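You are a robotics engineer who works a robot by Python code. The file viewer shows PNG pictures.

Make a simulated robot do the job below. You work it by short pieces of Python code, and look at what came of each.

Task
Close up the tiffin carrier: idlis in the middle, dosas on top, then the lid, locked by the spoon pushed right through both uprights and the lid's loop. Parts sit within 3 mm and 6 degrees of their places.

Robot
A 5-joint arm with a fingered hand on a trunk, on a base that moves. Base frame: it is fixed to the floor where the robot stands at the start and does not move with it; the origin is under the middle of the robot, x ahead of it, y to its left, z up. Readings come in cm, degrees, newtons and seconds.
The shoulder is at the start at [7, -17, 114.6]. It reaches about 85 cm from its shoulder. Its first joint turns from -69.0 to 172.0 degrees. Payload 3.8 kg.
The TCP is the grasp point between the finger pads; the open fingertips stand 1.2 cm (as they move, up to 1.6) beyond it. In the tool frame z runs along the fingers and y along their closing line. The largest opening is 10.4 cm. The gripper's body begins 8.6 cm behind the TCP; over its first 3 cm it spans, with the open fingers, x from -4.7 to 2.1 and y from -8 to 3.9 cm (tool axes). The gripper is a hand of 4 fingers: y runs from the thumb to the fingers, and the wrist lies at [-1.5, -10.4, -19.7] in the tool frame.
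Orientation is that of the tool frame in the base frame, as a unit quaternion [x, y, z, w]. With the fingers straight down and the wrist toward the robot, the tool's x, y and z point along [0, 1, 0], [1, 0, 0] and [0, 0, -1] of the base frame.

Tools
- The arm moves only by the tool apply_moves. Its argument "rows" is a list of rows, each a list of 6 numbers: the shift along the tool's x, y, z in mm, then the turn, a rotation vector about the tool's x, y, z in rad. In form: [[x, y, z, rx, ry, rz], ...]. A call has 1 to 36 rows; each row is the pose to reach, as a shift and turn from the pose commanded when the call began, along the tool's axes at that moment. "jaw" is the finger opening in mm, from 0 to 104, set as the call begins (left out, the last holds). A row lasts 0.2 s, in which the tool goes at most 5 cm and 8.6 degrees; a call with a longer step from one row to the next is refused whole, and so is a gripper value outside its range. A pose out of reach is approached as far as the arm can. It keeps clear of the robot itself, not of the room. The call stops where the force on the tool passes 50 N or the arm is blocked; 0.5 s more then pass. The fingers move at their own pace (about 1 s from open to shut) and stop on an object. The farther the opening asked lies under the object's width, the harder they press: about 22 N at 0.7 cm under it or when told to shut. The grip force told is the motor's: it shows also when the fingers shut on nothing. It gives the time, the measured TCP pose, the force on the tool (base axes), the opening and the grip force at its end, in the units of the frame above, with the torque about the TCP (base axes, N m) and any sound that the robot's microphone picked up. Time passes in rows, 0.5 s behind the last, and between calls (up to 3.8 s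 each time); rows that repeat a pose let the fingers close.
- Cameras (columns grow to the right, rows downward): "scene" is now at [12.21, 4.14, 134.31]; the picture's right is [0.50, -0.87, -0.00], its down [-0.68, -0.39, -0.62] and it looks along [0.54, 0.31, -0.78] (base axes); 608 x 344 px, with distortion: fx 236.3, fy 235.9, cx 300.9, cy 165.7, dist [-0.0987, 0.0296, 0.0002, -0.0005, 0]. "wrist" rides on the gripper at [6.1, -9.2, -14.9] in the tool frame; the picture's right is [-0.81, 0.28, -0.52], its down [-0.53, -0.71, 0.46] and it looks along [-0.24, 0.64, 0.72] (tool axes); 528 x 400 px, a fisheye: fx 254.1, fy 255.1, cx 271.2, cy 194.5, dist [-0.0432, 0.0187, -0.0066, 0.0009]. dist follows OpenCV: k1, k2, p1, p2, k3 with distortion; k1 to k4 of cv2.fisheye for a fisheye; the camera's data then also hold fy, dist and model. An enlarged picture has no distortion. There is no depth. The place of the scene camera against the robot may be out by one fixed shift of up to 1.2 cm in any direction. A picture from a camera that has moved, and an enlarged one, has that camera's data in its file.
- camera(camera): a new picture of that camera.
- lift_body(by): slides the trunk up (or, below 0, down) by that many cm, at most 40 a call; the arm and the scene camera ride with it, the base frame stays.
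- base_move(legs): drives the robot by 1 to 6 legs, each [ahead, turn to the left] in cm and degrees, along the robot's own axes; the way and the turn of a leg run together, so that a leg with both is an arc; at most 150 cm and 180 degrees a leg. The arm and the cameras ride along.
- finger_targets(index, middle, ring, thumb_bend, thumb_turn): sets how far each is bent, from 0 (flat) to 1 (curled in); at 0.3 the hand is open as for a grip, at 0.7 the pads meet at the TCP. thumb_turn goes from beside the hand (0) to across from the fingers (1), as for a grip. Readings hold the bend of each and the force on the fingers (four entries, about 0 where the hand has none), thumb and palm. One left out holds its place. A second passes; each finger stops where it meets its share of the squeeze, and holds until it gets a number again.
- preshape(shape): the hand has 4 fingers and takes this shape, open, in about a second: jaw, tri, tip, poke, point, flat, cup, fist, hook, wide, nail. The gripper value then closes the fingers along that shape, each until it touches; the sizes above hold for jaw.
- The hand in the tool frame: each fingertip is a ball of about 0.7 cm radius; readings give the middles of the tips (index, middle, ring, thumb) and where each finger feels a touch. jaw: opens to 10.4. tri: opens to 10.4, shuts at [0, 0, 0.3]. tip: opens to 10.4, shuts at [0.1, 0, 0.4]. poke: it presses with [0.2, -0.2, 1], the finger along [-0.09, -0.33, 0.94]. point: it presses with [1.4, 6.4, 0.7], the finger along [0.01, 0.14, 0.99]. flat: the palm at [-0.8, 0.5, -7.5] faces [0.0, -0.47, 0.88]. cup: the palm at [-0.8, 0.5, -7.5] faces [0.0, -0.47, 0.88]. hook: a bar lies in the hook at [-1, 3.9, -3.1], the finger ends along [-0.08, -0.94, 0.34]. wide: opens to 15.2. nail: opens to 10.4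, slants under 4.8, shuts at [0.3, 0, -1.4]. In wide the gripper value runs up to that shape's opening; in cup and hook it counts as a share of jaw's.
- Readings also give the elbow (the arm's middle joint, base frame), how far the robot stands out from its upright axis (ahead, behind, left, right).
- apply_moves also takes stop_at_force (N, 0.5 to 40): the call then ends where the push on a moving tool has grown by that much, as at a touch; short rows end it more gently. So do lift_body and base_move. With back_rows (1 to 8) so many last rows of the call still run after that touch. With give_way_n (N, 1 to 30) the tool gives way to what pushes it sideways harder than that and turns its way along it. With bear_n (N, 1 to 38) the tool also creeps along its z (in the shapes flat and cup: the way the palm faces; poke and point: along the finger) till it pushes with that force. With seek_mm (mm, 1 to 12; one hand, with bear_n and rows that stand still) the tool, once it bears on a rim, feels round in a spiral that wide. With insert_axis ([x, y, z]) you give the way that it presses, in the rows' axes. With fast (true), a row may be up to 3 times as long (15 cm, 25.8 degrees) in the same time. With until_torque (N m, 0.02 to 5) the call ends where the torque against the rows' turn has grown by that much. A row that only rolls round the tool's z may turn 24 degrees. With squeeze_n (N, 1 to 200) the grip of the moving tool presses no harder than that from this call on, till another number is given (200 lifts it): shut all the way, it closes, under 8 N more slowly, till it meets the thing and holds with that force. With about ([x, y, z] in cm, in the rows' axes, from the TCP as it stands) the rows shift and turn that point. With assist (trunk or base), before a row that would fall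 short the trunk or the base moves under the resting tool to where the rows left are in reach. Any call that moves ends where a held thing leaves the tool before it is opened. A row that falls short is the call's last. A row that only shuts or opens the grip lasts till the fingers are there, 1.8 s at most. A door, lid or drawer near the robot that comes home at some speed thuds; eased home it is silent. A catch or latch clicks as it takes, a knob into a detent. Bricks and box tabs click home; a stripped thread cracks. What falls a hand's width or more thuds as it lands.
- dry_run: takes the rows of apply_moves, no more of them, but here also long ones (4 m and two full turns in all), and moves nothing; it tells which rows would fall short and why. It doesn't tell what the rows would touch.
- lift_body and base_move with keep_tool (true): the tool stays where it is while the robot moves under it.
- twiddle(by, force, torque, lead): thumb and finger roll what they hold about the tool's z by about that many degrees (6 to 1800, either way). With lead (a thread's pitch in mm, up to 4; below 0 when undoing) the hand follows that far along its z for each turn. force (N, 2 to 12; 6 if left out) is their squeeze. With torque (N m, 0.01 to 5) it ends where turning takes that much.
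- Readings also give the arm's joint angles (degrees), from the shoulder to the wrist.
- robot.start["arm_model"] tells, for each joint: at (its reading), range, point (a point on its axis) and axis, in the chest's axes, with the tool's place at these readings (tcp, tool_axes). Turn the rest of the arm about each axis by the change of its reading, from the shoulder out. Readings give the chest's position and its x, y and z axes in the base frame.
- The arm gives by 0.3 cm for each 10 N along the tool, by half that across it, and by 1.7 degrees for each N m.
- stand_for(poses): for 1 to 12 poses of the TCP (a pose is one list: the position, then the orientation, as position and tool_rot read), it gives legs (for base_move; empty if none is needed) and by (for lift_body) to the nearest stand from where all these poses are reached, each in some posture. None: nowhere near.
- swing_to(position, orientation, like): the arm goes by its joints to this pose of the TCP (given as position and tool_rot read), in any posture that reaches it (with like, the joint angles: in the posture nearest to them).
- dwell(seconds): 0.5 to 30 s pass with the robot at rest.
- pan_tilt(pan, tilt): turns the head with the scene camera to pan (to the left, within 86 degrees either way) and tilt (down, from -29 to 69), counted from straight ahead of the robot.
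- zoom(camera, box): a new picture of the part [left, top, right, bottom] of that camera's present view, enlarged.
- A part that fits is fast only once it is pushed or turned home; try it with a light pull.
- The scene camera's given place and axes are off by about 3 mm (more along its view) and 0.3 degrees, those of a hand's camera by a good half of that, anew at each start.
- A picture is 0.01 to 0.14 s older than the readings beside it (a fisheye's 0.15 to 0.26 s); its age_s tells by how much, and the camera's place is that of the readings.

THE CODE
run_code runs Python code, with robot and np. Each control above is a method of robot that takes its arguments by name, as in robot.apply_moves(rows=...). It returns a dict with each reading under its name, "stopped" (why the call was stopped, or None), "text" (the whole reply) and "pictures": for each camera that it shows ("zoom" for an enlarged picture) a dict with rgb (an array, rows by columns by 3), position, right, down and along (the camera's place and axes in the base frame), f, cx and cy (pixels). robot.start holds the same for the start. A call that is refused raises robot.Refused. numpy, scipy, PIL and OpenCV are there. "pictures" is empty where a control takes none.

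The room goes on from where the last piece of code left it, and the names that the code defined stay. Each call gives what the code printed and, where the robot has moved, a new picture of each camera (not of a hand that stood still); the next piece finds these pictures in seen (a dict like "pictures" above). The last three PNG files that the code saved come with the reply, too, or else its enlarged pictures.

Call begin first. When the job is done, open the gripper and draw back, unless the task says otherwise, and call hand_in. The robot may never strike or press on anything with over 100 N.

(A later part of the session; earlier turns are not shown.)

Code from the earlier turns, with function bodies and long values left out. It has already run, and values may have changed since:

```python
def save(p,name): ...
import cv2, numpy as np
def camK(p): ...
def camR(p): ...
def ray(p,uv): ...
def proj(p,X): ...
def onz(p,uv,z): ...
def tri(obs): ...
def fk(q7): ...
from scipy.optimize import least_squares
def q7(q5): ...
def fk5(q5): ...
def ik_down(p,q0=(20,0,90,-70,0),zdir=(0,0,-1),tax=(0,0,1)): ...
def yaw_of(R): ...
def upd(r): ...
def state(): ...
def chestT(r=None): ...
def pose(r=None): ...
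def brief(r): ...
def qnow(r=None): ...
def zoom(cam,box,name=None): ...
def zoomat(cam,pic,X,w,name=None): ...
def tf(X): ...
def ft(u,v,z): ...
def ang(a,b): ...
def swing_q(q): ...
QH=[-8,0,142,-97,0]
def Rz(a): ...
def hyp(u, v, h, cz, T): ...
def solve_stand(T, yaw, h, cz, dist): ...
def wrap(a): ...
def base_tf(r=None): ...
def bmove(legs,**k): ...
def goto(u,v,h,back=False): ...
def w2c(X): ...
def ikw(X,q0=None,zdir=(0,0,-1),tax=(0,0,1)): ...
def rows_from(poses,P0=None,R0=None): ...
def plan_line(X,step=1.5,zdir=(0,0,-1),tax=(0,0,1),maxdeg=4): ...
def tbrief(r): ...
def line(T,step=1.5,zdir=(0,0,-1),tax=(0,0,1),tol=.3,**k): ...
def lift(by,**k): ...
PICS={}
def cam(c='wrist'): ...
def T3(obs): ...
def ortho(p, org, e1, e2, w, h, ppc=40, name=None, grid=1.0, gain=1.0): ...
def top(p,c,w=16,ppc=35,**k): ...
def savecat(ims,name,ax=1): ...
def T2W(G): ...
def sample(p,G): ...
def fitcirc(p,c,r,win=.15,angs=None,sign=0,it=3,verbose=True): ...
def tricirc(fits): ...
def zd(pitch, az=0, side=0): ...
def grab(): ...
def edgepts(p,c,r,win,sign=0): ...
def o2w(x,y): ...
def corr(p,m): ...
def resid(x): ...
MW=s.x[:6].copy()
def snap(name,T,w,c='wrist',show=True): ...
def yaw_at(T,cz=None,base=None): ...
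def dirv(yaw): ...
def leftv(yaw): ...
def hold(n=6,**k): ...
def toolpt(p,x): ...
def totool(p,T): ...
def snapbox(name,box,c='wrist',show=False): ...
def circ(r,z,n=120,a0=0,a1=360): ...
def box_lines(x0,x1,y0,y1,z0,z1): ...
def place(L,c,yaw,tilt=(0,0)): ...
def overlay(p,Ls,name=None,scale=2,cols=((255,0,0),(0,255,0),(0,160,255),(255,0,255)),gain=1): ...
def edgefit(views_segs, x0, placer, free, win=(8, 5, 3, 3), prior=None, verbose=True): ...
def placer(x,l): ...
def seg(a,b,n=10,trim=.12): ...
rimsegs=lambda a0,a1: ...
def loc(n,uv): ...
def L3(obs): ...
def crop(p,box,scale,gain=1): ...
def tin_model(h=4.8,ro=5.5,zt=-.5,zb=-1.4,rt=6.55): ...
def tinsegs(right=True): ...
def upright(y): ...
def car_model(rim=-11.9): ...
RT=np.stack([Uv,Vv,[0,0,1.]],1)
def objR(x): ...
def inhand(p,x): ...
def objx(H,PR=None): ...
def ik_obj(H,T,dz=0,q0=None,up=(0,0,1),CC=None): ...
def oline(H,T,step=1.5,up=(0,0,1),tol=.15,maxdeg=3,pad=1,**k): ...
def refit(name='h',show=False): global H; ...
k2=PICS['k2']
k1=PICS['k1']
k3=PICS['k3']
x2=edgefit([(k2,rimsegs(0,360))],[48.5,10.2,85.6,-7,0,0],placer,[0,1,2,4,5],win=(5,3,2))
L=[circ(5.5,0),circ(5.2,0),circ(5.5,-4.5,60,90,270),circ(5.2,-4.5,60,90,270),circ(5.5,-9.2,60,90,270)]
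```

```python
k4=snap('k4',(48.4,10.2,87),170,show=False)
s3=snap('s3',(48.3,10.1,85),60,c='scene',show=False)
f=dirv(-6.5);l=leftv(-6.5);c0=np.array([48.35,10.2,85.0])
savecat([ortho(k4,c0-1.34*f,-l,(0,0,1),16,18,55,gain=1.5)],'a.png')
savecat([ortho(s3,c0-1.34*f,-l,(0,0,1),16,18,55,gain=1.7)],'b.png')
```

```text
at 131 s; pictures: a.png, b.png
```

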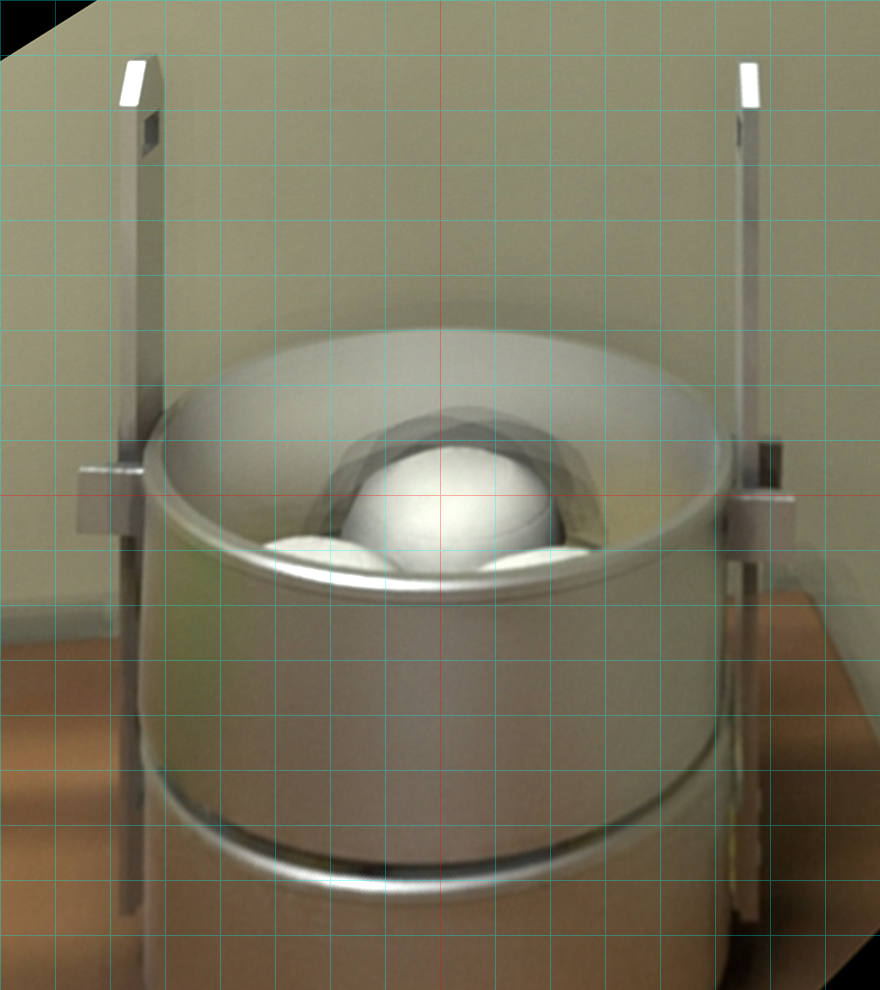

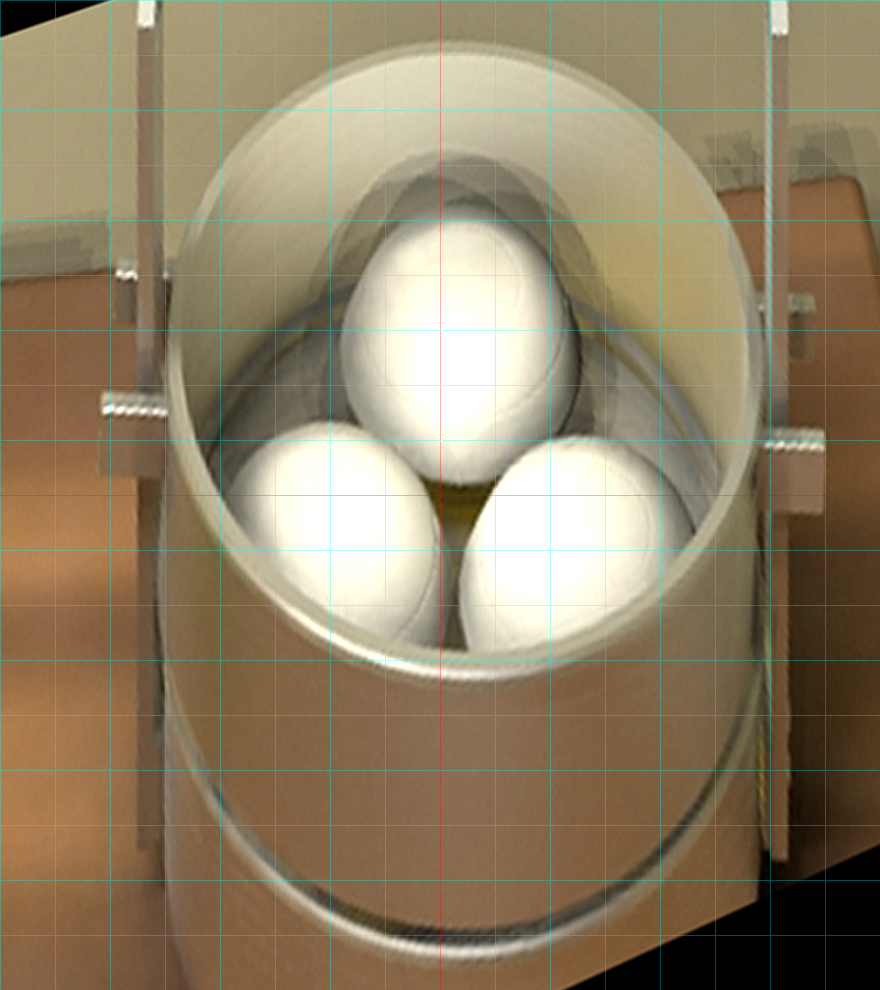

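```python
r=line((30,6,98),step=2)
xt=np.array([48.35,10.2,85.6,-7.5,2.3,0.9])
Hn=(np.array([-.55,-.15,-.8]),np.array([[0,1,0],[1,0,0],[0,0,-1.]]))  # object x=tool y, object y=tool x
up=RT.T@objR(xt)[:,2]
r=oline(Hn,(48.35,10.2,98.4),up=up,jaw=130)
r=lift(-9,stop_at_force=4);print(objx(Hn))
z=snapbox('h',[180,150,360,330]);overlay(z,[place(tin_model(4.5),xt[:3],xt[3],xt[4:])],'a.png')
```

```text
t 134.6 T [29.984  6.049 98.08 ] yaw -10.4 tilt 0.3 F [-0.4, 1.0, -0.5] M [-0.02, -0.02, 0.0] gap 9.77 gf 0.1 q [10.8, 22.2, 108.5, -89.2, 37.8] cz 137.25 elb [ -3.  -7. 107.] stop None
    joints allow a turn about the tool's z of [0.0, 0.0]
t 138.4 T [48.468 10.839 97.42 ] yaw -6.0 tilt 2.4 F [-0.1, -0.8, 0.1] M [-0.01, 0.0, -0.01] gap 12.42 gf 0.1 q [46.5, 16.8, 48.7, -62.2, 23.5] cz 137.25 elb [ 11.   3. 117.] stop None
    joints allow a turn about the tool's z of [0.0, 0.0]
   obj [48.275 10.277 98.202 -5.977  2.11   1.205]
t 144.4 T [48.563 10.648 88.4  ] yaw -6.0 tilt 2.4 F [0.2, -0.1, -0.2] M [-0.01, 0.02, 0.01] gap 12.42 gf 0.0 q [46.5, 16.8, 48.2, -61.7, 23.5] cz 128.5 elb [ 10.   3. 108.] stop None
[48.369 10.085 89.182 -5.977  2.153  1.098]
at 144 s; pictures: scene, wrist, a.png
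```

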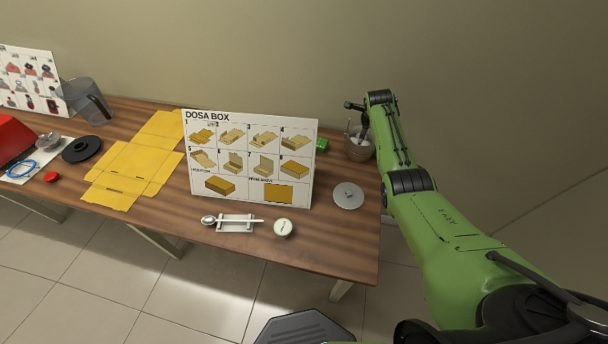

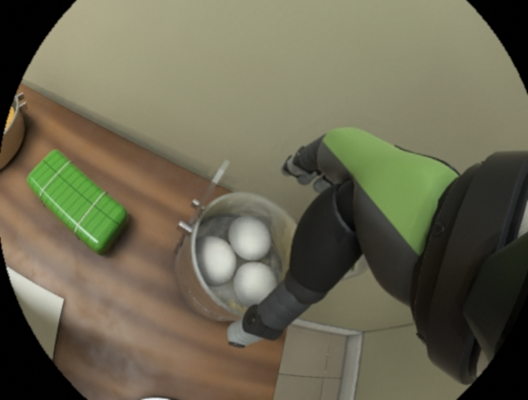

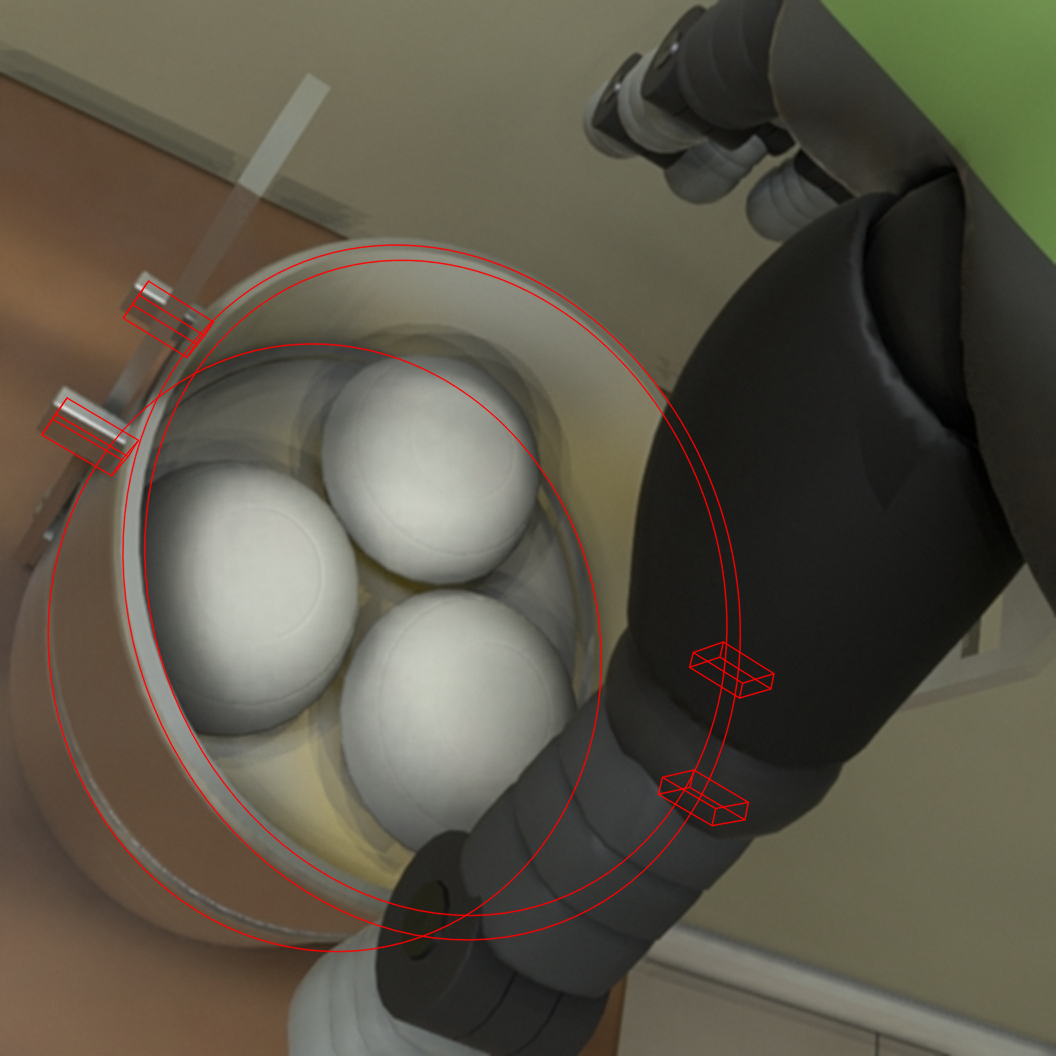

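```python
r=lift(-3.5,stop_at_force=4);print(objx(Hn))
r=hold(10,jaw=70,squeeze_n=14)
H=Hn
z,xf=refit()
overlay(z,[place(tin_model(4.5),xf[:3],xf[3],xf[4:])],'a.png')
```

```text
t 147.1 T [48.556 10.856 84.89 ] yaw -6.0 tilt 2.4 F [-0.2, -0.3, -0.3] M [-0.04, 0.01, 0.01] gap 12.42 gf 0.0 q [46.5, 16.8, 48.2, -61.6, 23.5] cz 125.12 elb [ 11.   3. 105.] stop None
[48.363 10.294 85.672 -5.977  2.11   1.205]
t 149.7 T [48.48  10.823 85.14 ] yaw -5.8 tilt 2.8 F [1.0, -2.8, 3.5] M [-0.27, 0.27, 0.05] gap 9.36 gf 13.7 q [47.2, 16.6, 47.1, -62.0, 23.2] cz 125.07 elb [ 11.   3. 105.] stop None
    mean force [0.05, -1.39, 2.73]
    touch [[0.56, 5.25, -0.64], [-1.06, 5.21, 0.32], [-2.63, 4.81, 0.17], [-0.07, -5.71, -0.31]]
    joints allow a turn about the tool's z of [0.0, 0.0]
   ff [7.6, 7.7, 1.8, 0.0, 19.4, 0.0] tips [[0.59, 5.72, 0.21], [-1.09, 5.73, 0.4], [-2.74, 5.24, 0.11], [-0.02, -6.27, 0.06]]
fit [48.282 10.304 85.995 -5.908  2.374  2.325] mad 0.44 n 93
  in hand [-0.505 -0.171 -0.869]
at 150 s; pictures: scene, wrist, a.png
```

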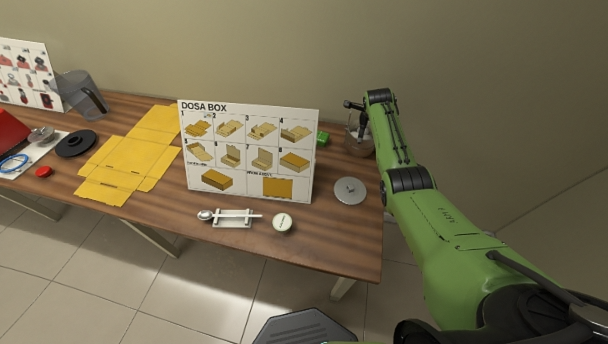

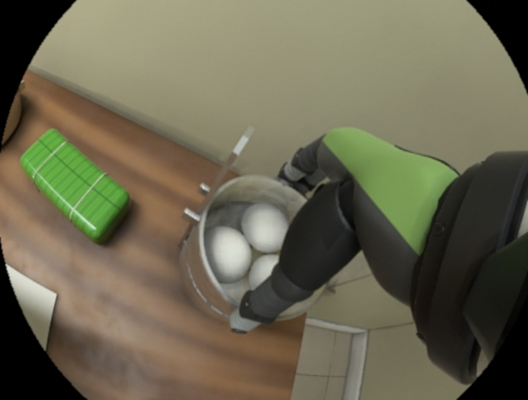

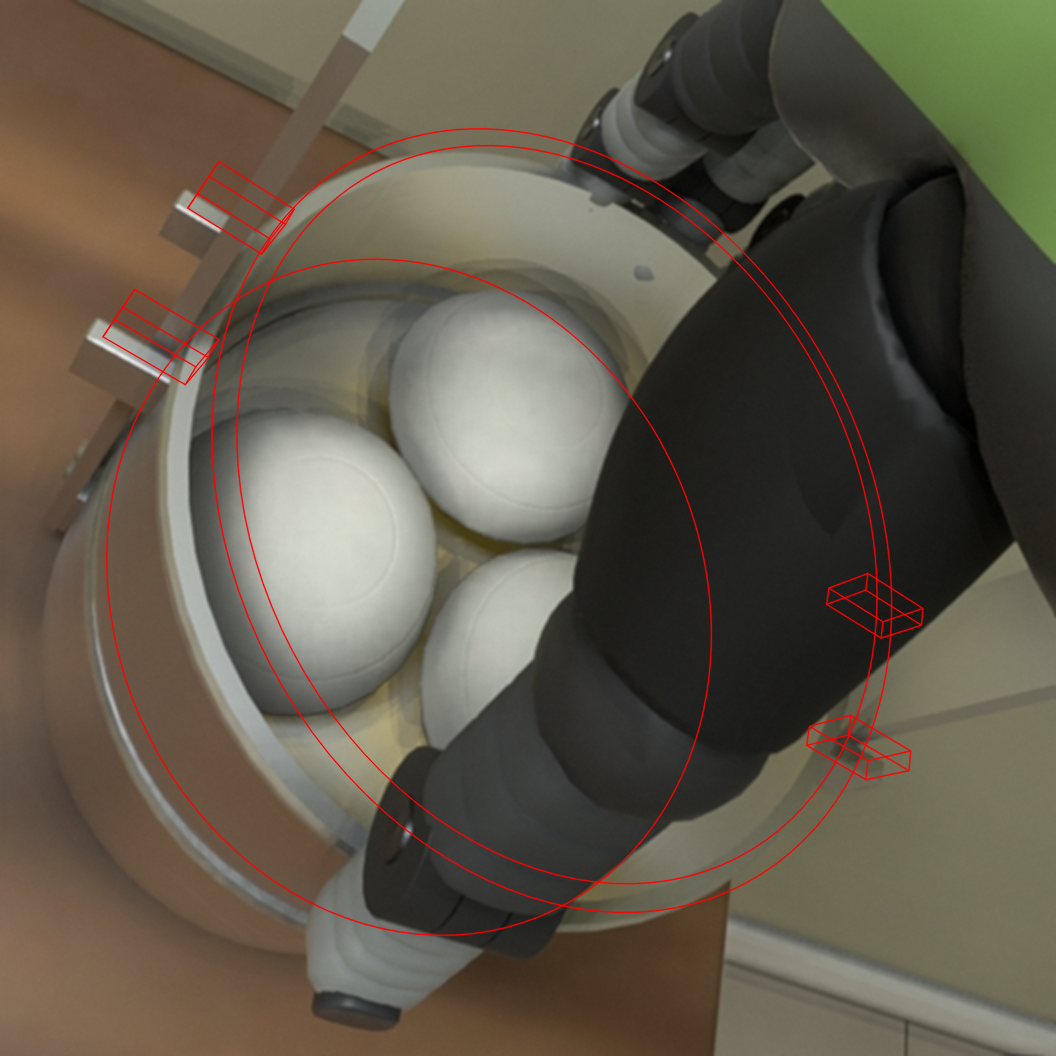

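```python
H=(np.array([-.4,-.3,-.2]),Hn[1])
z=PICS['h'];x0=objx(H)
# use the lug corners picked by eye as a start
def pnp(z,pts,uvs,x0,extra=None):
    def res(x):
        o=[(proj(z,T2W(placer(x,np.array(pts,float))))-(np.array(uvs,float)-.5)/2).ravel(),(x-x0)/np.array([1,1,1,5,3,3])]
        return np.concatenate(o)
    s=least_squares(res,x0);print('pnp',s.x,s.fun[:2*len(pts)].round(1));return s.x
x1=pnp(z,[(1.34,6.55,-.5),(1.04,6.55,-.5),(-1.04,6.55,-.5),(-1.34,6.55,-.5),(-1.34,-6.55,-.5)],[(186,191),(175,203),(99,318),(88,334),(880,765)],x0)
xf=edgefit([(z,tinsegs())],x1,placer,range(6),win=(8,5,3,2))
H=inhand(z,xf);print(H[0])
overlay(z,[place(tin_model(4.5),xf[:3],xf[3],xf[4:])],'a.png')
zs=snap('s1',(48.3,10.1,84),70,c='scene')
```

```text
pnp [48.309 10.532 85.277 -5.73  -0.717  0.484] [-0.7 -0.8 -0.1  0.7  0.6 -0.5  0.2  0.4 -0.   0.2]
fit [48.318 10.516 84.962 -6.514 -0.41  -1.766] mad 0.30 n 133
[-0.329 -0.125  0.17 ]
at 150 s; pictures: a.png, s1.png
```

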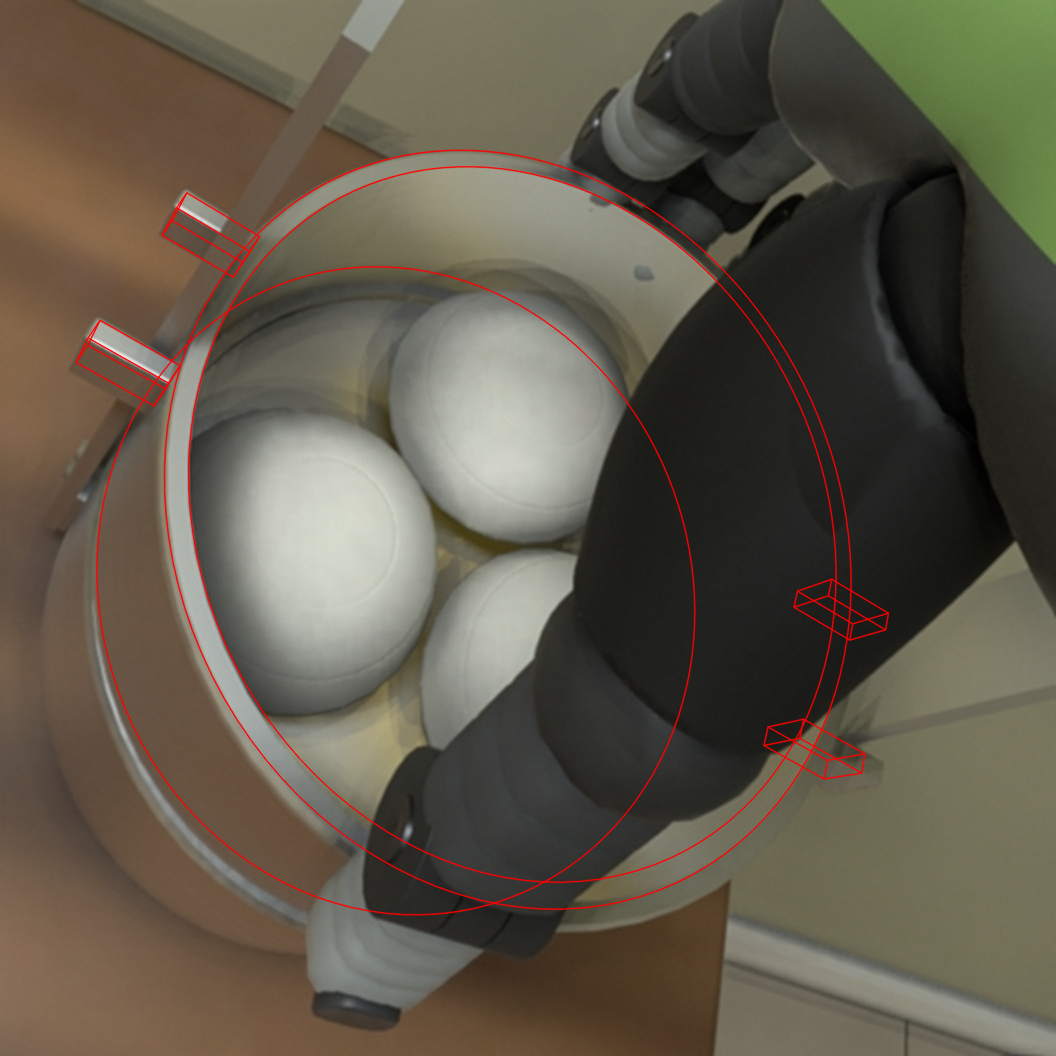

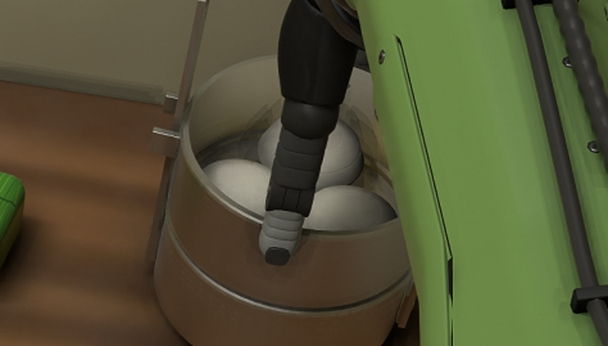

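```python
r=hold(6,jaw=130)
r=lift(12.5,stop_at_force=5)
r=line((32,4,98),jaw=104,step=2)
r=line((27,4,84),step=2)
k4=snap('k4',(48.4,10.2,87),170,show=False)
s3=snap('s3',(48.3,10.1,85),60,c='scene',show=False)
savecat([ortho(k4,c0-1.34*f,-l,(0,0,1),16,18,55,gain=1.5)],'a.png')
savecat([ortho(s3,c0-1.34*f,-l,(0,0,1),16,18,55,gain=1.7)],'b.png')
x2=edgefit([(k4,rimsegs(0,360))],[48.35,10.3,85.2,-7,0,0],placer,[0,1,2,4,5],win=(5,3,2))
```

```text
t 152.4 T [48.53  10.974 84.94 ] yaw -5.8 tilt 2.8 F [-0.2, -0.4, -0.6] M [-0.02, -0.01, 0.02] gap 13.11 gf 0.2 q [47.3, 16.7, 47.0, -61.9, 23.2] cz 125.05 elb [ 11.   3. 105.] stop None
    mean force [-0.08, -0.38, 0.31]
    joints allow a turn about the tool's z of [0.0, 0.0]
   ff [0.0, 0.1, 0.0, 0.0, 0.0, 0.0] tips [[0.59, 7.08, -0.65], [-1.1, 7.19, -0.38], [-2.82, 7.2, -0.81], [0.01, -7.36, -0.63]]
t 160.7 T [48.484 10.902 97.33 ] yaw -5.8 tilt 2.7 F [1.0, -1.0, 1.4] M [0.0, -0.02, 0.0] gap 13.11 gf 0.0 q [47.3, 16.7, 47.5, -62.3, 23.2] cz 137.35 elb [ 11.   3. 117.] stop None
t 163.0 T [31.774  3.855 98.13 ] yaw -15.6 tilt 0.2 F [-0.1, -0.6, -0.3] M [0.0, 0.0, 0.01] gap 9.71 gf 0.1 q [13.0, 24.5, 104.2, -89.2, 41.8] cz 137.36 elb [ -2.  -8. 108.] stop None
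    joints allow a turn about the tool's z of [0.0, 0.0]
t 165.2 T [27.511  4.361 83.96 ] yaw -3.1 tilt 0.1 F [0.5, -0.2, -0.4] M [0.01, 0.0, -0.03] gap 9.71 gf 0.0 q [0.2, 19.9, 92.2, -60.6, 34.6] cz 137.36 elb [ -9.  -8. 105.] stop None
    joints allow a turn about the tool's z of [0.0, 0.0]
fit [48.19  10.411 85.215 -7.     0.633  0.526] mad 0.48 n 73
at 166 s; pictures: scene, wrist, a.png, b.png
```

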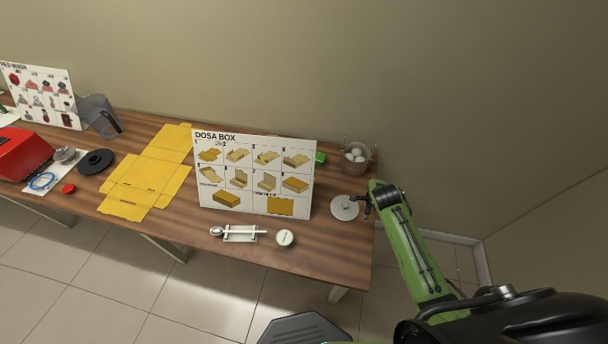

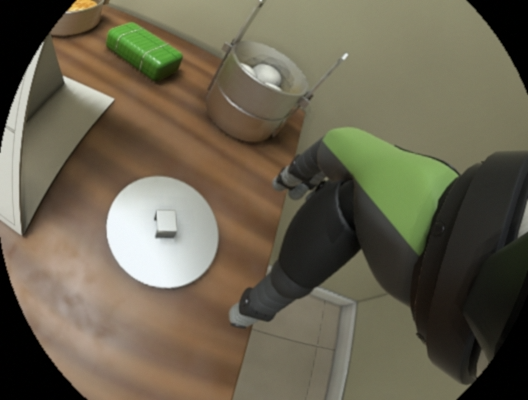

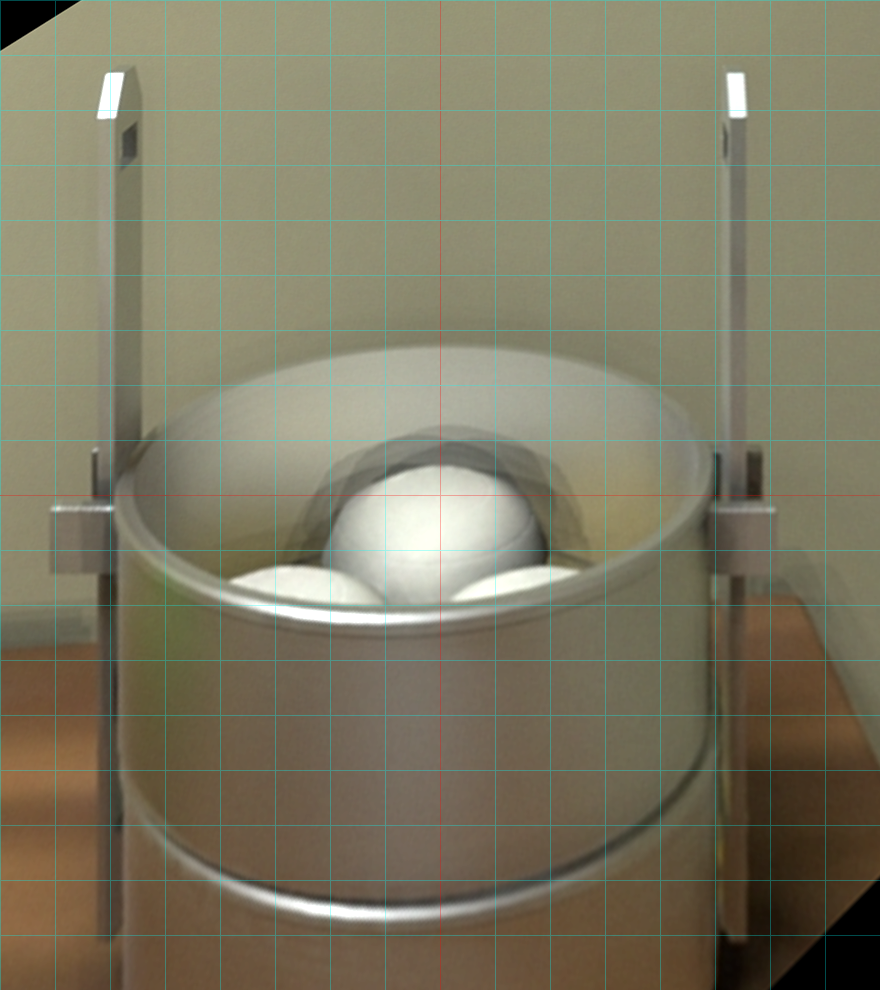

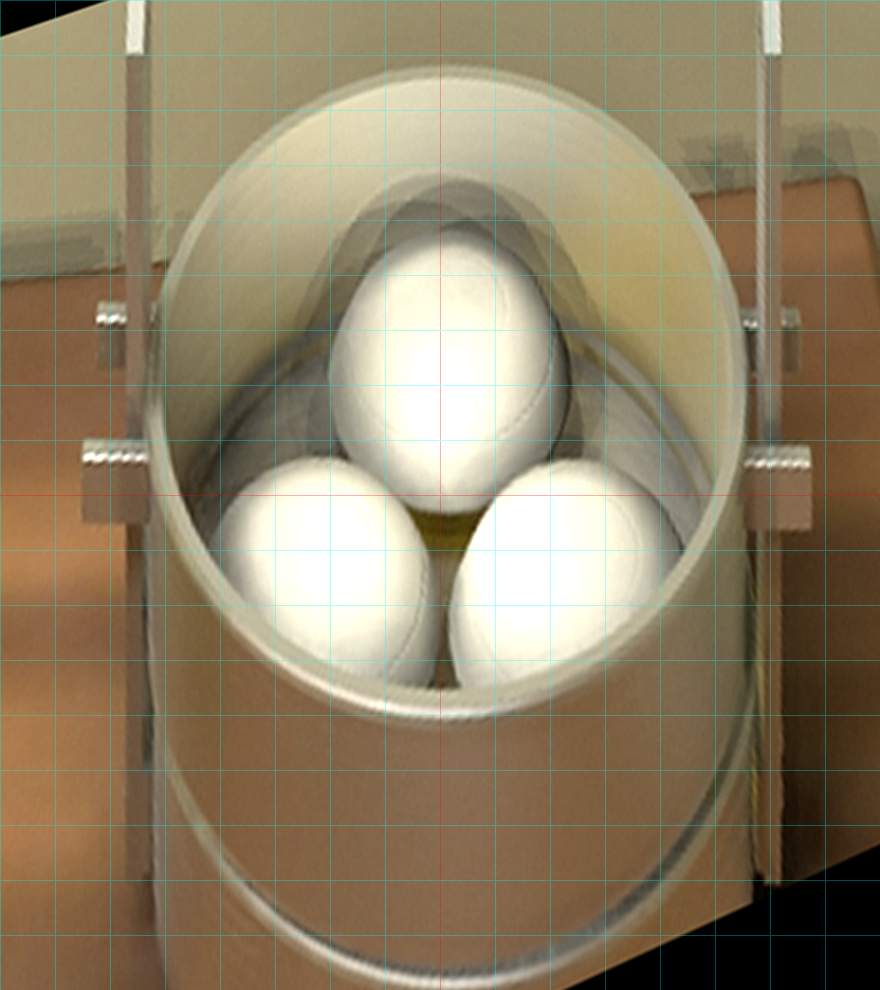

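```python
YI,YO=5.65,5.95
savecat([top(n,(48,45,81),w=20,ppc=25) for n in ('dosa1','dosa2','dosa3')],'a.png')
k1f=PICS['k1_full'];h2=PICS['dosa1_full']
savecat([ortho(p,(42,36,76.2),(0,-1,0),(1,0,0),50,40,14,grid=5) for p in (h2,PICS['k4_full'])],'b.png')
```

```text
at 166 s; pictures: a.png, b.png
```

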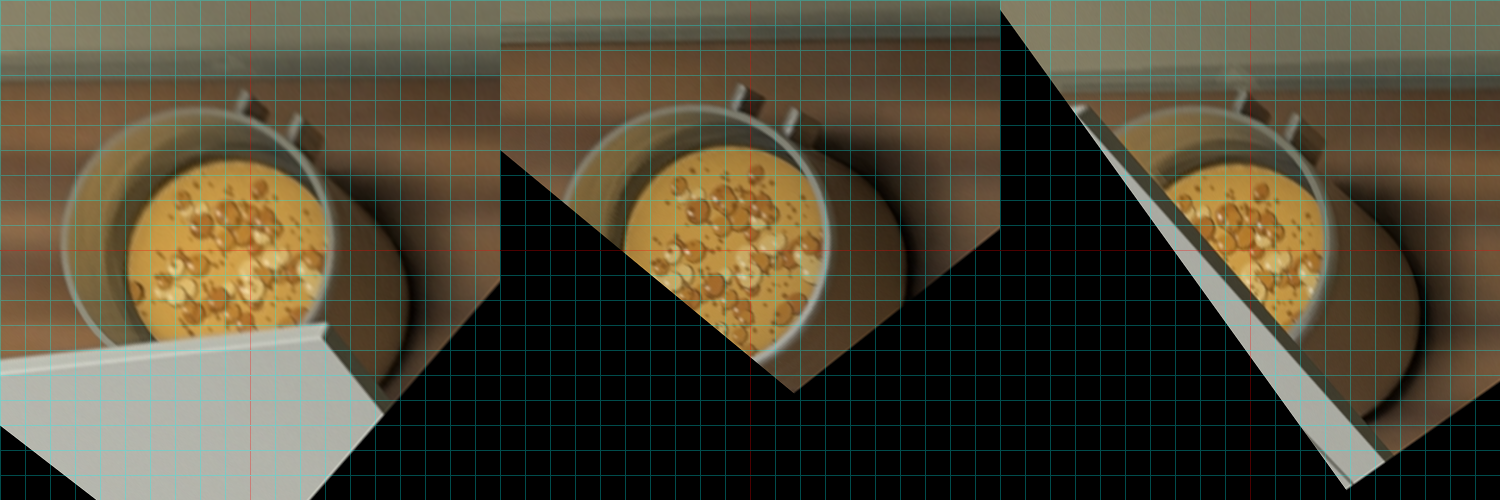

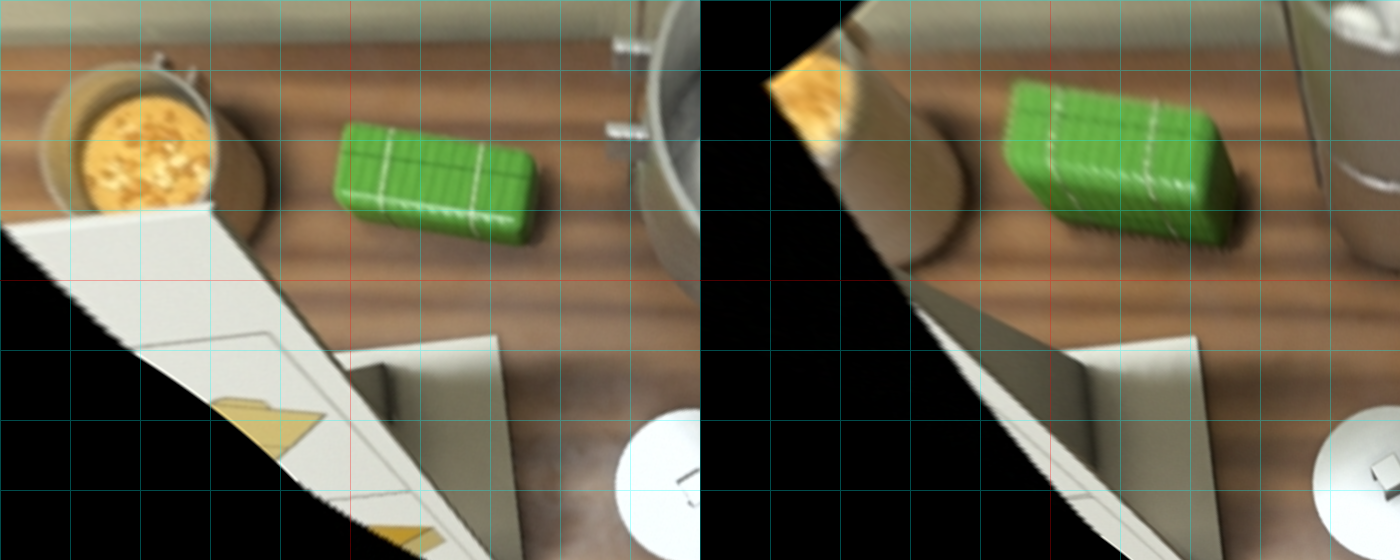

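```python
r=line((16,10,98),step=2)
r=lift(7)
swing_q(QH)
r=bmove([[-13,0]])
r=goto(-15,-38,180,back=True)
r=upd(robot.pan_tilt(pan=-80,tilt=55))
```

```text
t 170.3 T [15.944  9.842 98.09 ] yaw 8.1 tilt 0.1 F [0.0, 1.4, 0.2] M [-0.01, 0.01, 0.03] gap 9.71 gf 0.1 q [-8.4, 14.6, 133.7, -90.6, 24.4] cz 137.35 elb [-15.  -8. 104.] stop None
    joints allow a turn about the tool's z of [0.0, 0.0]
t 171.7 T [ 15.797   9.869 105.11 ] yaw 8.1 tilt 0.2 F [-0.1, -0.2, 0.0] M [-0.02, 0.0, 0.02] gap 9.71 gf 0.1 q [-8.7, 14.6, 133.2, -89.9, 24.5] cz 144.62 elb [-15.  -8. 112.] stop None
t 173.2 P [ 51.95  14.72 108.44] yaw 78.4 tilt 0.2 F [-0.4, -0.2, -0.1] M [-0.03, -0.01, -0.01] gap 9.71 gf 0.1 q [-7.8, -0.1, 142.0, -97.3, 0.0] base [29.25, -19.49, 78.3] chestz 144.61 stop None
t 175.2 P [ 49.44   1.96 108.39] yaw 78.3 tilt 0.2 F [0.0, 0.2, 0.5] M [0.0, 0.01, 0.02] gap 9.71 gf 0.1 q [-7.8, 0.0, 142.0, -97.3, 0.1] base [26.47, -32.36, 78.5] chestz 144.62 stop None
   base(table) [-42.21   7.54  25.7 ] chest [-42.033   7.378 144.62 ]
t 184.8 P [ 43.75 -59.77 108.41] yaw -127.7 tilt 0.1 F [0.2, -0.4, 0.3] M [-0.01, 0.01, 0.01] gap 9.71 gf 0.1 q [-7.8, -0.1, 142.0, -97.3, 0.1] base [79.55, -39.06, -127.7] chestz 144.57 stop None
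   base(table) [-15.45 -38.79 179.5 ] chest [-15.541 -38.324 144.57 ]
at 187 s; pictures: scene, wrist
```

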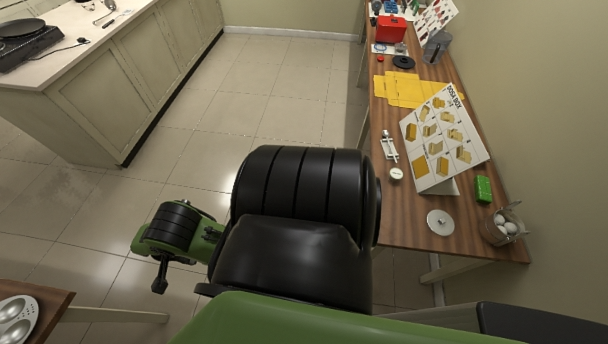

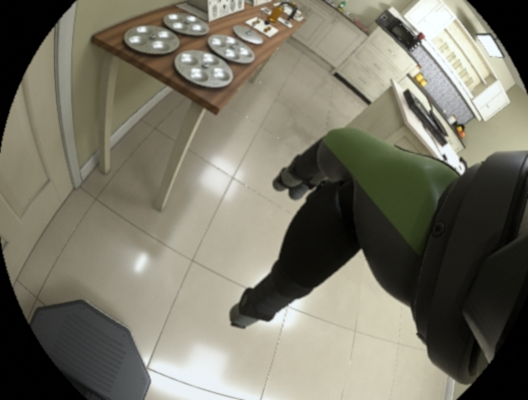

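```python
r=bmove([[-35,0]])
r=bmove([[0,-78]])
r=upd(robot.pan_tilt(pan=-25,tilt=52))
snap('s1',(45,38,85),130,c='scene')
```

```text
t 191.2 P [ 65.44 -31.49 108.34] yaw -127.7 tilt 0.3 F [-0.1, -0.1, 0.3] M [0.01, 0.02, 0.02] gap 9.71 gf 0.0 q [-7.8, -0.1, 142.0, -97.2, 0.1] base [100.83, -10.47, -127.7] chestz 144.62 stop None
   base(table) [ 20.18 -38.45 179.5 ] chest [ 20.117 -38.577 144.62 ]
t 194.9 P [ 72.68  19.29 108.41] yaw 155.3 tilt 0.1 F [-0.1, 0.1, -0.1] M [-0.03, -0.02, -0.02] gap 9.71 gf 0.1 q [-7.9, -0.2, 142.0, -97.2, 0.1] base [101.21, -10.6, 155.2] chestz 144.62 stop None
   base(table) [ 20.31 -38.83 102.4 ] chest [ 20.217 -38.676 144.62 ]
at 197 s; pictures: scene, wrist, s1.png
```

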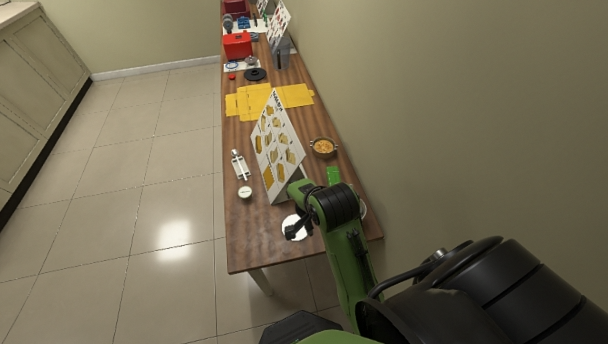

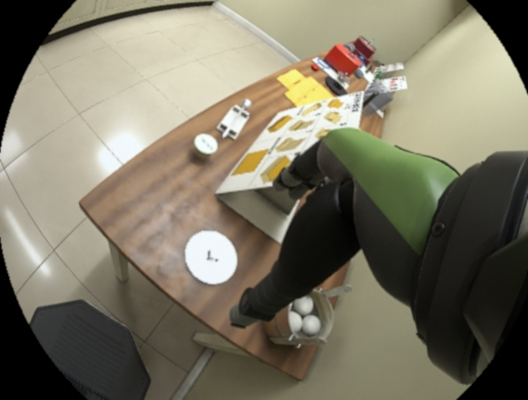

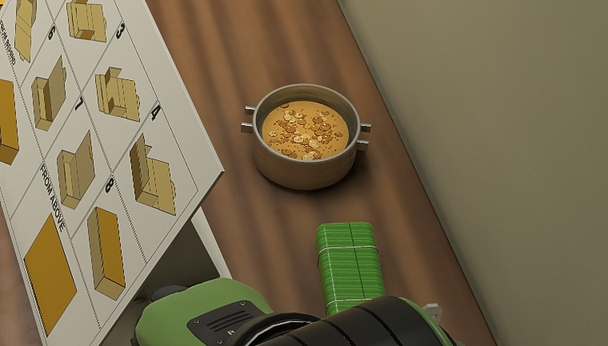

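```python
W=corr(seen['wrist'],MW)
print('feet',tf(onz(W,[(123,281),(196,338)],0)))
LEGS=np.array([(5.2,5.3),(54,5.3)])
POLY=np.array([(28,12),(12,28),(10,31),(-10,31),(-12,28),(-28,12),(-28,-12),(-12,-28),(-10,-31),(10,-31),(12,-28),(28,-12)],np.float32)
def legclear(u,v,h):
    out=[]
    for L in LEGS:
        p=(Rz(-h)@np.r_[L-np.array([u,v]),0])[:2];out.append(-cv2.pointPolygonTest(POLY,(float(p[0]),float(p[1])),True)-3)
    return np.round(out,1)
def segd(a,b,p):
    t=np.clip((p-a)@(b-a)/((b-a)@(b-a)),0,1);return np.linalg.norm(a+t*(b-a)-p)
def armclear(u,v,h,cz,T):
    q,e,R,pts=ik_down(hyp(u,v,h,cz,T));P=pts@Rz(h).T+np.array([u,v,cz])
    obst=dict(upL=(48.9,16.1,92.8),upR=(47.6,4.6,92.8),card=(33.8,25,103),card2=(32.8,35,103))
    d={k:round(min(segd(P[i],P[i+1],np.array(o)) for i in (1,3,4,5) if i!=1 or True),1) for k,o in obst.items()}
    return 'yaw %.0f e %.1f'%(yaw_of(R)+h,e),q.round(0),'elb',P[3].round(0),d
for (u,v,h) in [(22,-24,90),(23,-24,100),(23.5,-23,100),(23,-25,110),(23.5,-23,110),(24,-22,120)]:
    print((u,v,h),'legs',legclear(u,v,h))
    for cz in (122,126,130): print('    ',cz,*armclear(u,v,h,cz,(48,47.2,79.8)))
```

```text
feet [[ 9.053  2.702  0.   ]
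 [52.391  4.4    0.   ]]
(22, -24, 90) legs [ 1.3 12.1]
     122 yaw 76 e 0.0 [ 44.   8.  51. -59.  10.] elb [ 44.   8. 100.] {'upL': np.float64(6.4), 'upR': np.float64(8.7), 'card': np.float64(12.8), 'card2': np.float64(14.4)}
     126 yaw 77 e 0.0 [ 45.   8.  41. -50.  10.] elb [ 44.   9. 104.] {'upL': np.float64(9.0), 'upR': np.float64(12.7), 'card': np.float64(12.2), 'card2': np.float64(14.3)}
     130 yaw 77 e 0.0 [ 50.   8.  22. -36.   8.] elb [ 44.  11. 111.] {'upL': np.float64(13.2), 'upR': np.float64(18.5), 'card': np.float64(11.8), 'card2': np.float64(14.2)}
(23, -24, 100) legs [ 1.  10.5]
     122 yaw 68 e 0.0 [ 36.  19.  63. -66.  26.] elb [45.  9. 98.] {'upL': np.float64(4.7), 'upR': np.float64(6.5), 'card': np.float64(13.2), 'card2': np.float64(13.3)}
     126 yaw 70 e 0.0 [ 35.  18.  55. -58.  24.] elb [ 45.   8. 101.] {'upL': np.float64(7.0), 'upR': np.float64(9.8), 'card': np.float64(12.6), 'card2': np.float64(13.4)}
     130 yaw 71 e 0.0 [ 37.  17.  45. -48.  23.] elb [ 44.   9. 106.] {'upL': np.float64(9.8), 'upR': np.float64(14.0), 'card': np.float64(12.0), 'card2': np.float64(13.6)}
(23.5, -23, 100) legs [0.2 9.4]
     122 yaw 68 e 0.0 [ 33.  18.  67. -68.  26.] elb [46.  9. 97.] {'upL': np.float64(4.0), 'upR': np.float64(5.8), 'card': np.float64(13.5), 'card2': np.float64(13.3)}
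     126 yaw 70 e 0.0 [ 33.  18.  60. -60.  25.] elb [ 46.   8. 100.] {'upL': np.float64(6.3), 'upR': np.float64(8.8), 'card': np.float64(13.0), 'card2': np.float64(13.5)}
     130 yaw 71 e 0.0 [ 34.  17.  50. -51.  23.] elb [ 45.   9. 105.] {'upL': np.float64(9.0), 'upR': np.float64(12.8), 'card': np.float64(12.4), 'card2': np.float64(13.7)}
(23, -25, 110) legs [3.6 8.6]
     122 yaw 56 e 0.0 [ 30.  29.  66. -71.  45.] elb [46.  9. 98.] {'upL': np.float64(5.0), 'upR': np.float64(7.1), 'card': np.float64(12.4), 'card2': np.float64(11.4)}
     126 yaw 59 e 0.0 [ 29.  28.  59. -63.  43.] elb [ 46.   9. 101.] {'upL': np.float64(7.2), 'upR': np.float64(9.9), 'card': np.float64(11.9), 'card2': np.float64(11.8)}
     130 yaw 62 e 0.0 [ 30.  27.  50. -53.  40.] elb [ 45.   9. 105.] {'upL': np.float64(9.7), 'upR': np.float64(13.7), 'card': np.float64(11.4), 'card2': np.float64(12.1)}
(23.5, -23, 110) legs [1.9 6.6]
     122 yaw 55 e 0.0 [ 26.  30.  73. -75.  48.] elb [47. 10. 97.] {'upL': np.float64(3.8), 'upR': np.float64(6.5), 'card': np.float64(12.9), 'card2': np.float64(11.3)}
     126 yaw 58 e 0.0 [ 25.  28.  67. -67.  46.] elb [ 47.   9. 100.] {'upL': np.float64(6.1), 'upR': np.float64(8.7), 'card': np.float64(12.5), 'card2': np.float64(11.7)}
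     130 yaw 61 e 0.0 [ 25.  27.  59. -57.  43.] elb [ 46.   9. 104.] {'upL': np.float64(8.5), 'upR': np.float64(12.1), 'card': np.float64(12.1), 'card2': np.float64(12.2)}
(24, -22, 120) legs [2.  5.6]
     122 yaw 29 e 0.0 [ 20.  39.  74. -90.  78.] elb [48. 13. 98.] {'upL': np.float64(5.3), 'upR': np.float64(10.4), 'card': np.float64(12.0), 'card2': np.float64(9.2)}
     126 yaw 36 e 0.0 [ 17.  37.  70. -81.  75.] elb [ 48.  12. 101.] {'upL': np.float64(7.6), 'upR': np.float64(11.4), 'card': np.float64(11.5), 'card2': np.float64(9.4)}
     130 yaw 43 e 0.0 [ 16.  36.  65. -70.  70.] elb [ 47.  11. 104.] {'upL': np.float64(9.6), 'upR': np.float64(13.5), 'card': np.float64(11.3), 'card2': np.float64(10.0)}
at 197 s; pictures: none, as the robot has not moved
```

```python
a=snap('legL',(5.2,5.3,0),70,show=False);b=snap('legR',(54,5.3,0),70,show=False)
c=snap('lidx',(27.2,11.6,76.5),90,show=False)
savecat([top('legL',(5.2,5.3,0),w=30,ppc=15,grid=5,gain=1.4),top('legR',(54,5.3,0),w=30,ppc=15,grid=5,gain=1.4),top('lidx',(27.22,11.6,76.5),w=15,ppc=30)],'a.png')
savecat([a['rgb'],b['rgb']],'b.png')
```

```text
at 199 s; pictures: a.png, b.png
```

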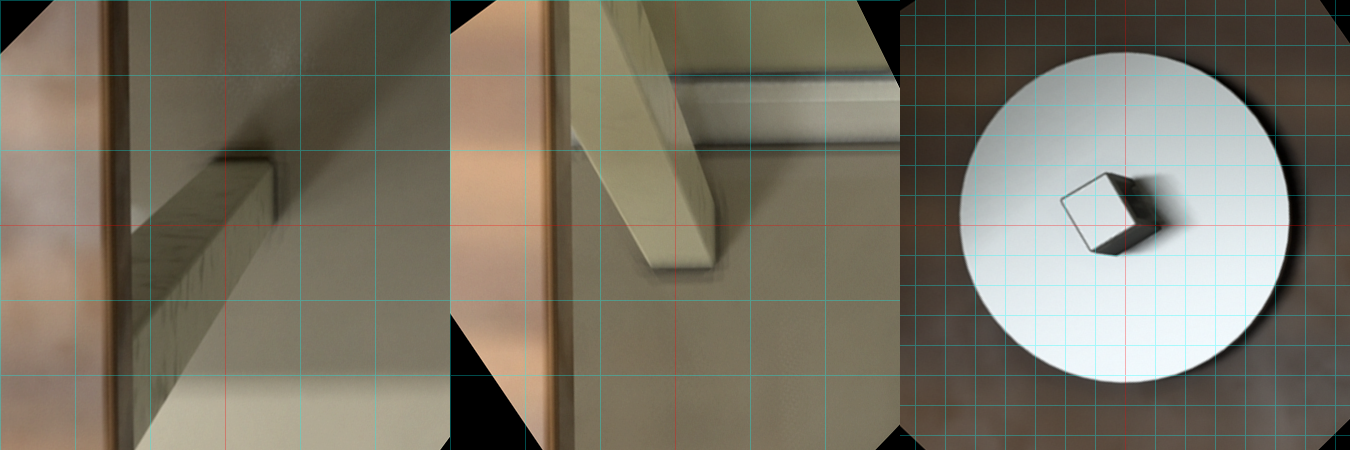

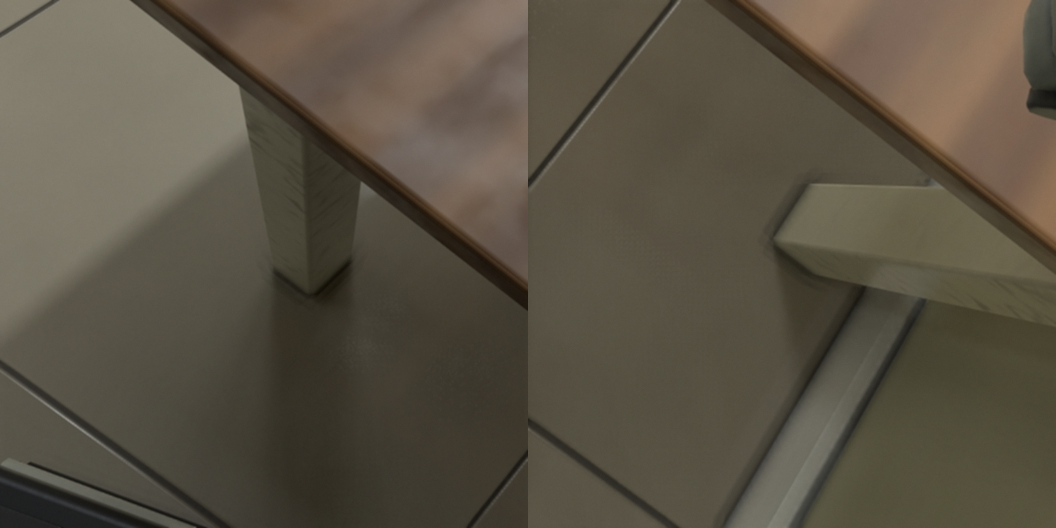

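```python
LEGS=np.array([(7.5,4.0),(53.3,4.7)])
for (u,v,h) in [(23,-27,105),(24.5,-26,105),(24,-27,110),(25,-26,110),(24,-27,115)]:
    print((u,v,h),'legs',legclear(u,v,h))
    for cz in (128,131,133): print('    ',cz,*armclear(u,v,h,cz,(48,47.2,79.8)))
```

```text
(23, -27, 105) legs [ 3.  11.2]
     128 yaw 68 e 0.0 [ 40.  22.  40. -49.  28.] elb [ 44.   9. 106.] {'upL': np.float64(10.1), 'upR': np.float64(14.2), 'card': np.float64(11.5), 'card2': np.float64(12.9)}
     131 yaw 70 e 0.0 [ 44.  21.  27. -39.  25.] elb [ 43.  11. 110.] {'upL': np.float64(13.1), 'upR': np.float64(18.3), 'card': np.float64(11.0), 'card2': np.float64(13.0)}
     133 yaw 71 e 0.4 [ 50.  20.  11. -28.  22.] elb [ 42.  13. 115.] {'upL': np.float64(15.9), 'upR': np.float64(21.7), 'card': np.float64(11.0), 'card2': np.float64(13.0)}
(24.5, -26, 105) legs [2.4 9.7]
     128 yaw 69 e 0.0 [ 37.  21.  47. -52.  28.] elb [ 45.   9. 104.] {'upL': np.float64(8.7), 'upR': np.float64(12.5), 'card': np.float64(12.3), 'card2': np.float64(13.3)}
     131 yaw 70 e 0.0 [ 39.  20.  37. -44.  26.] elb [ 45.  10. 108.] {'upL': np.float64(11.3), 'upR': np.float64(16.0), 'card': np.float64(11.9), 'card2': np.float64(13.4)}
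     133 yaw 72 e 0.0 [ 42.  20.  27. -36.  24.] elb [ 44.  11. 111.] {'upL': np.float64(13.5), 'upR': np.float64(18.9), 'card': np.float64(11.7), 'card2': np.float64(13.5)}
(24, -27, 110) legs [3.8 9.2]
     128 yaw 63 e 0.0 [ 35.  26.  47. -54.  37.] elb [ 45.   9. 105.] {'upL': np.float64(9.2), 'upR': np.float64(13.1), 'card': np.float64(11.6), 'card2': np.float64(12.4)}
     131 yaw 66 e 0.0 [ 37.  25.  37. -45.  34.] elb [ 44.  10. 108.] {'upL': np.float64(11.7), 'upR': np.float64(16.5), 'card': np.float64(11.2), 'card2': np.float64(12.6)}
     133 yaw 68 e 0.0 [ 41.  24.  26. -37.  31.] elb [ 43.  11. 111.] {'upL': np.float64(13.9), 'upR': np.float64(19.3), 'card': np.float64(11.0), 'card2': np.float64(12.7)}
(25, -26, 110) legs [3.2 8. ]
     128 yaw 64 e 0.0 [ 32.  26.  52. -56.  38.] elb [ 46.   9. 104.] {'upL': np.float64(8.3), 'upR': np.float64(11.8), 'card': np.float64(12.3), 'card2': np.float64(12.6)}
     131 yaw 66 e 0.0 [ 33.  25.  44. -48.  35.] elb [ 45.  10. 107.] {'upL': np.float64(10.5), 'upR': np.float64(15.0), 'card': np.float64(11.9), 'card2': np.float64(12.8)}
     133 yaw 68 e 0.0 [ 35.  24.  36. -42.  33.] elb [ 45.  10. 109.] {'upL': np.float64(12.3), 'upR': np.float64(17.3), 'card': np.float64(11.7), 'card2': np.float64(13.0)}
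(24, -27, 115) legs [4.1 8. ]
     128 yaw 57 e 0.0 [ 31.  31.  50. -58.  48.] elb [ 45.  10. 104.] {'upL': np.float64(9.3), 'upR': np.float64(13.0), 'card': np.float64(11.2), 'card2': np.float64(11.4)}
     131 yaw 60 e 0.0 [ 32.  30.  42. -49.  45.] elb [ 44.  10. 108.] {'upL': np.float64(11.4), 'upR': np.float64(16.1), 'card': np.float64(10.9), 'card2': np.float64(11.8)}
     133 yaw 62 e 0.0 [ 34.  29.  34. -43.  42.] elb [ 43.  11. 110.] {'upL': np.float64(13.2), 'upR': np.float64(18.4), 'card': np.float64(10.7), 'card2': np.float64(11.9)}
at 199 s; pictures: none, as the robot has not moved
```

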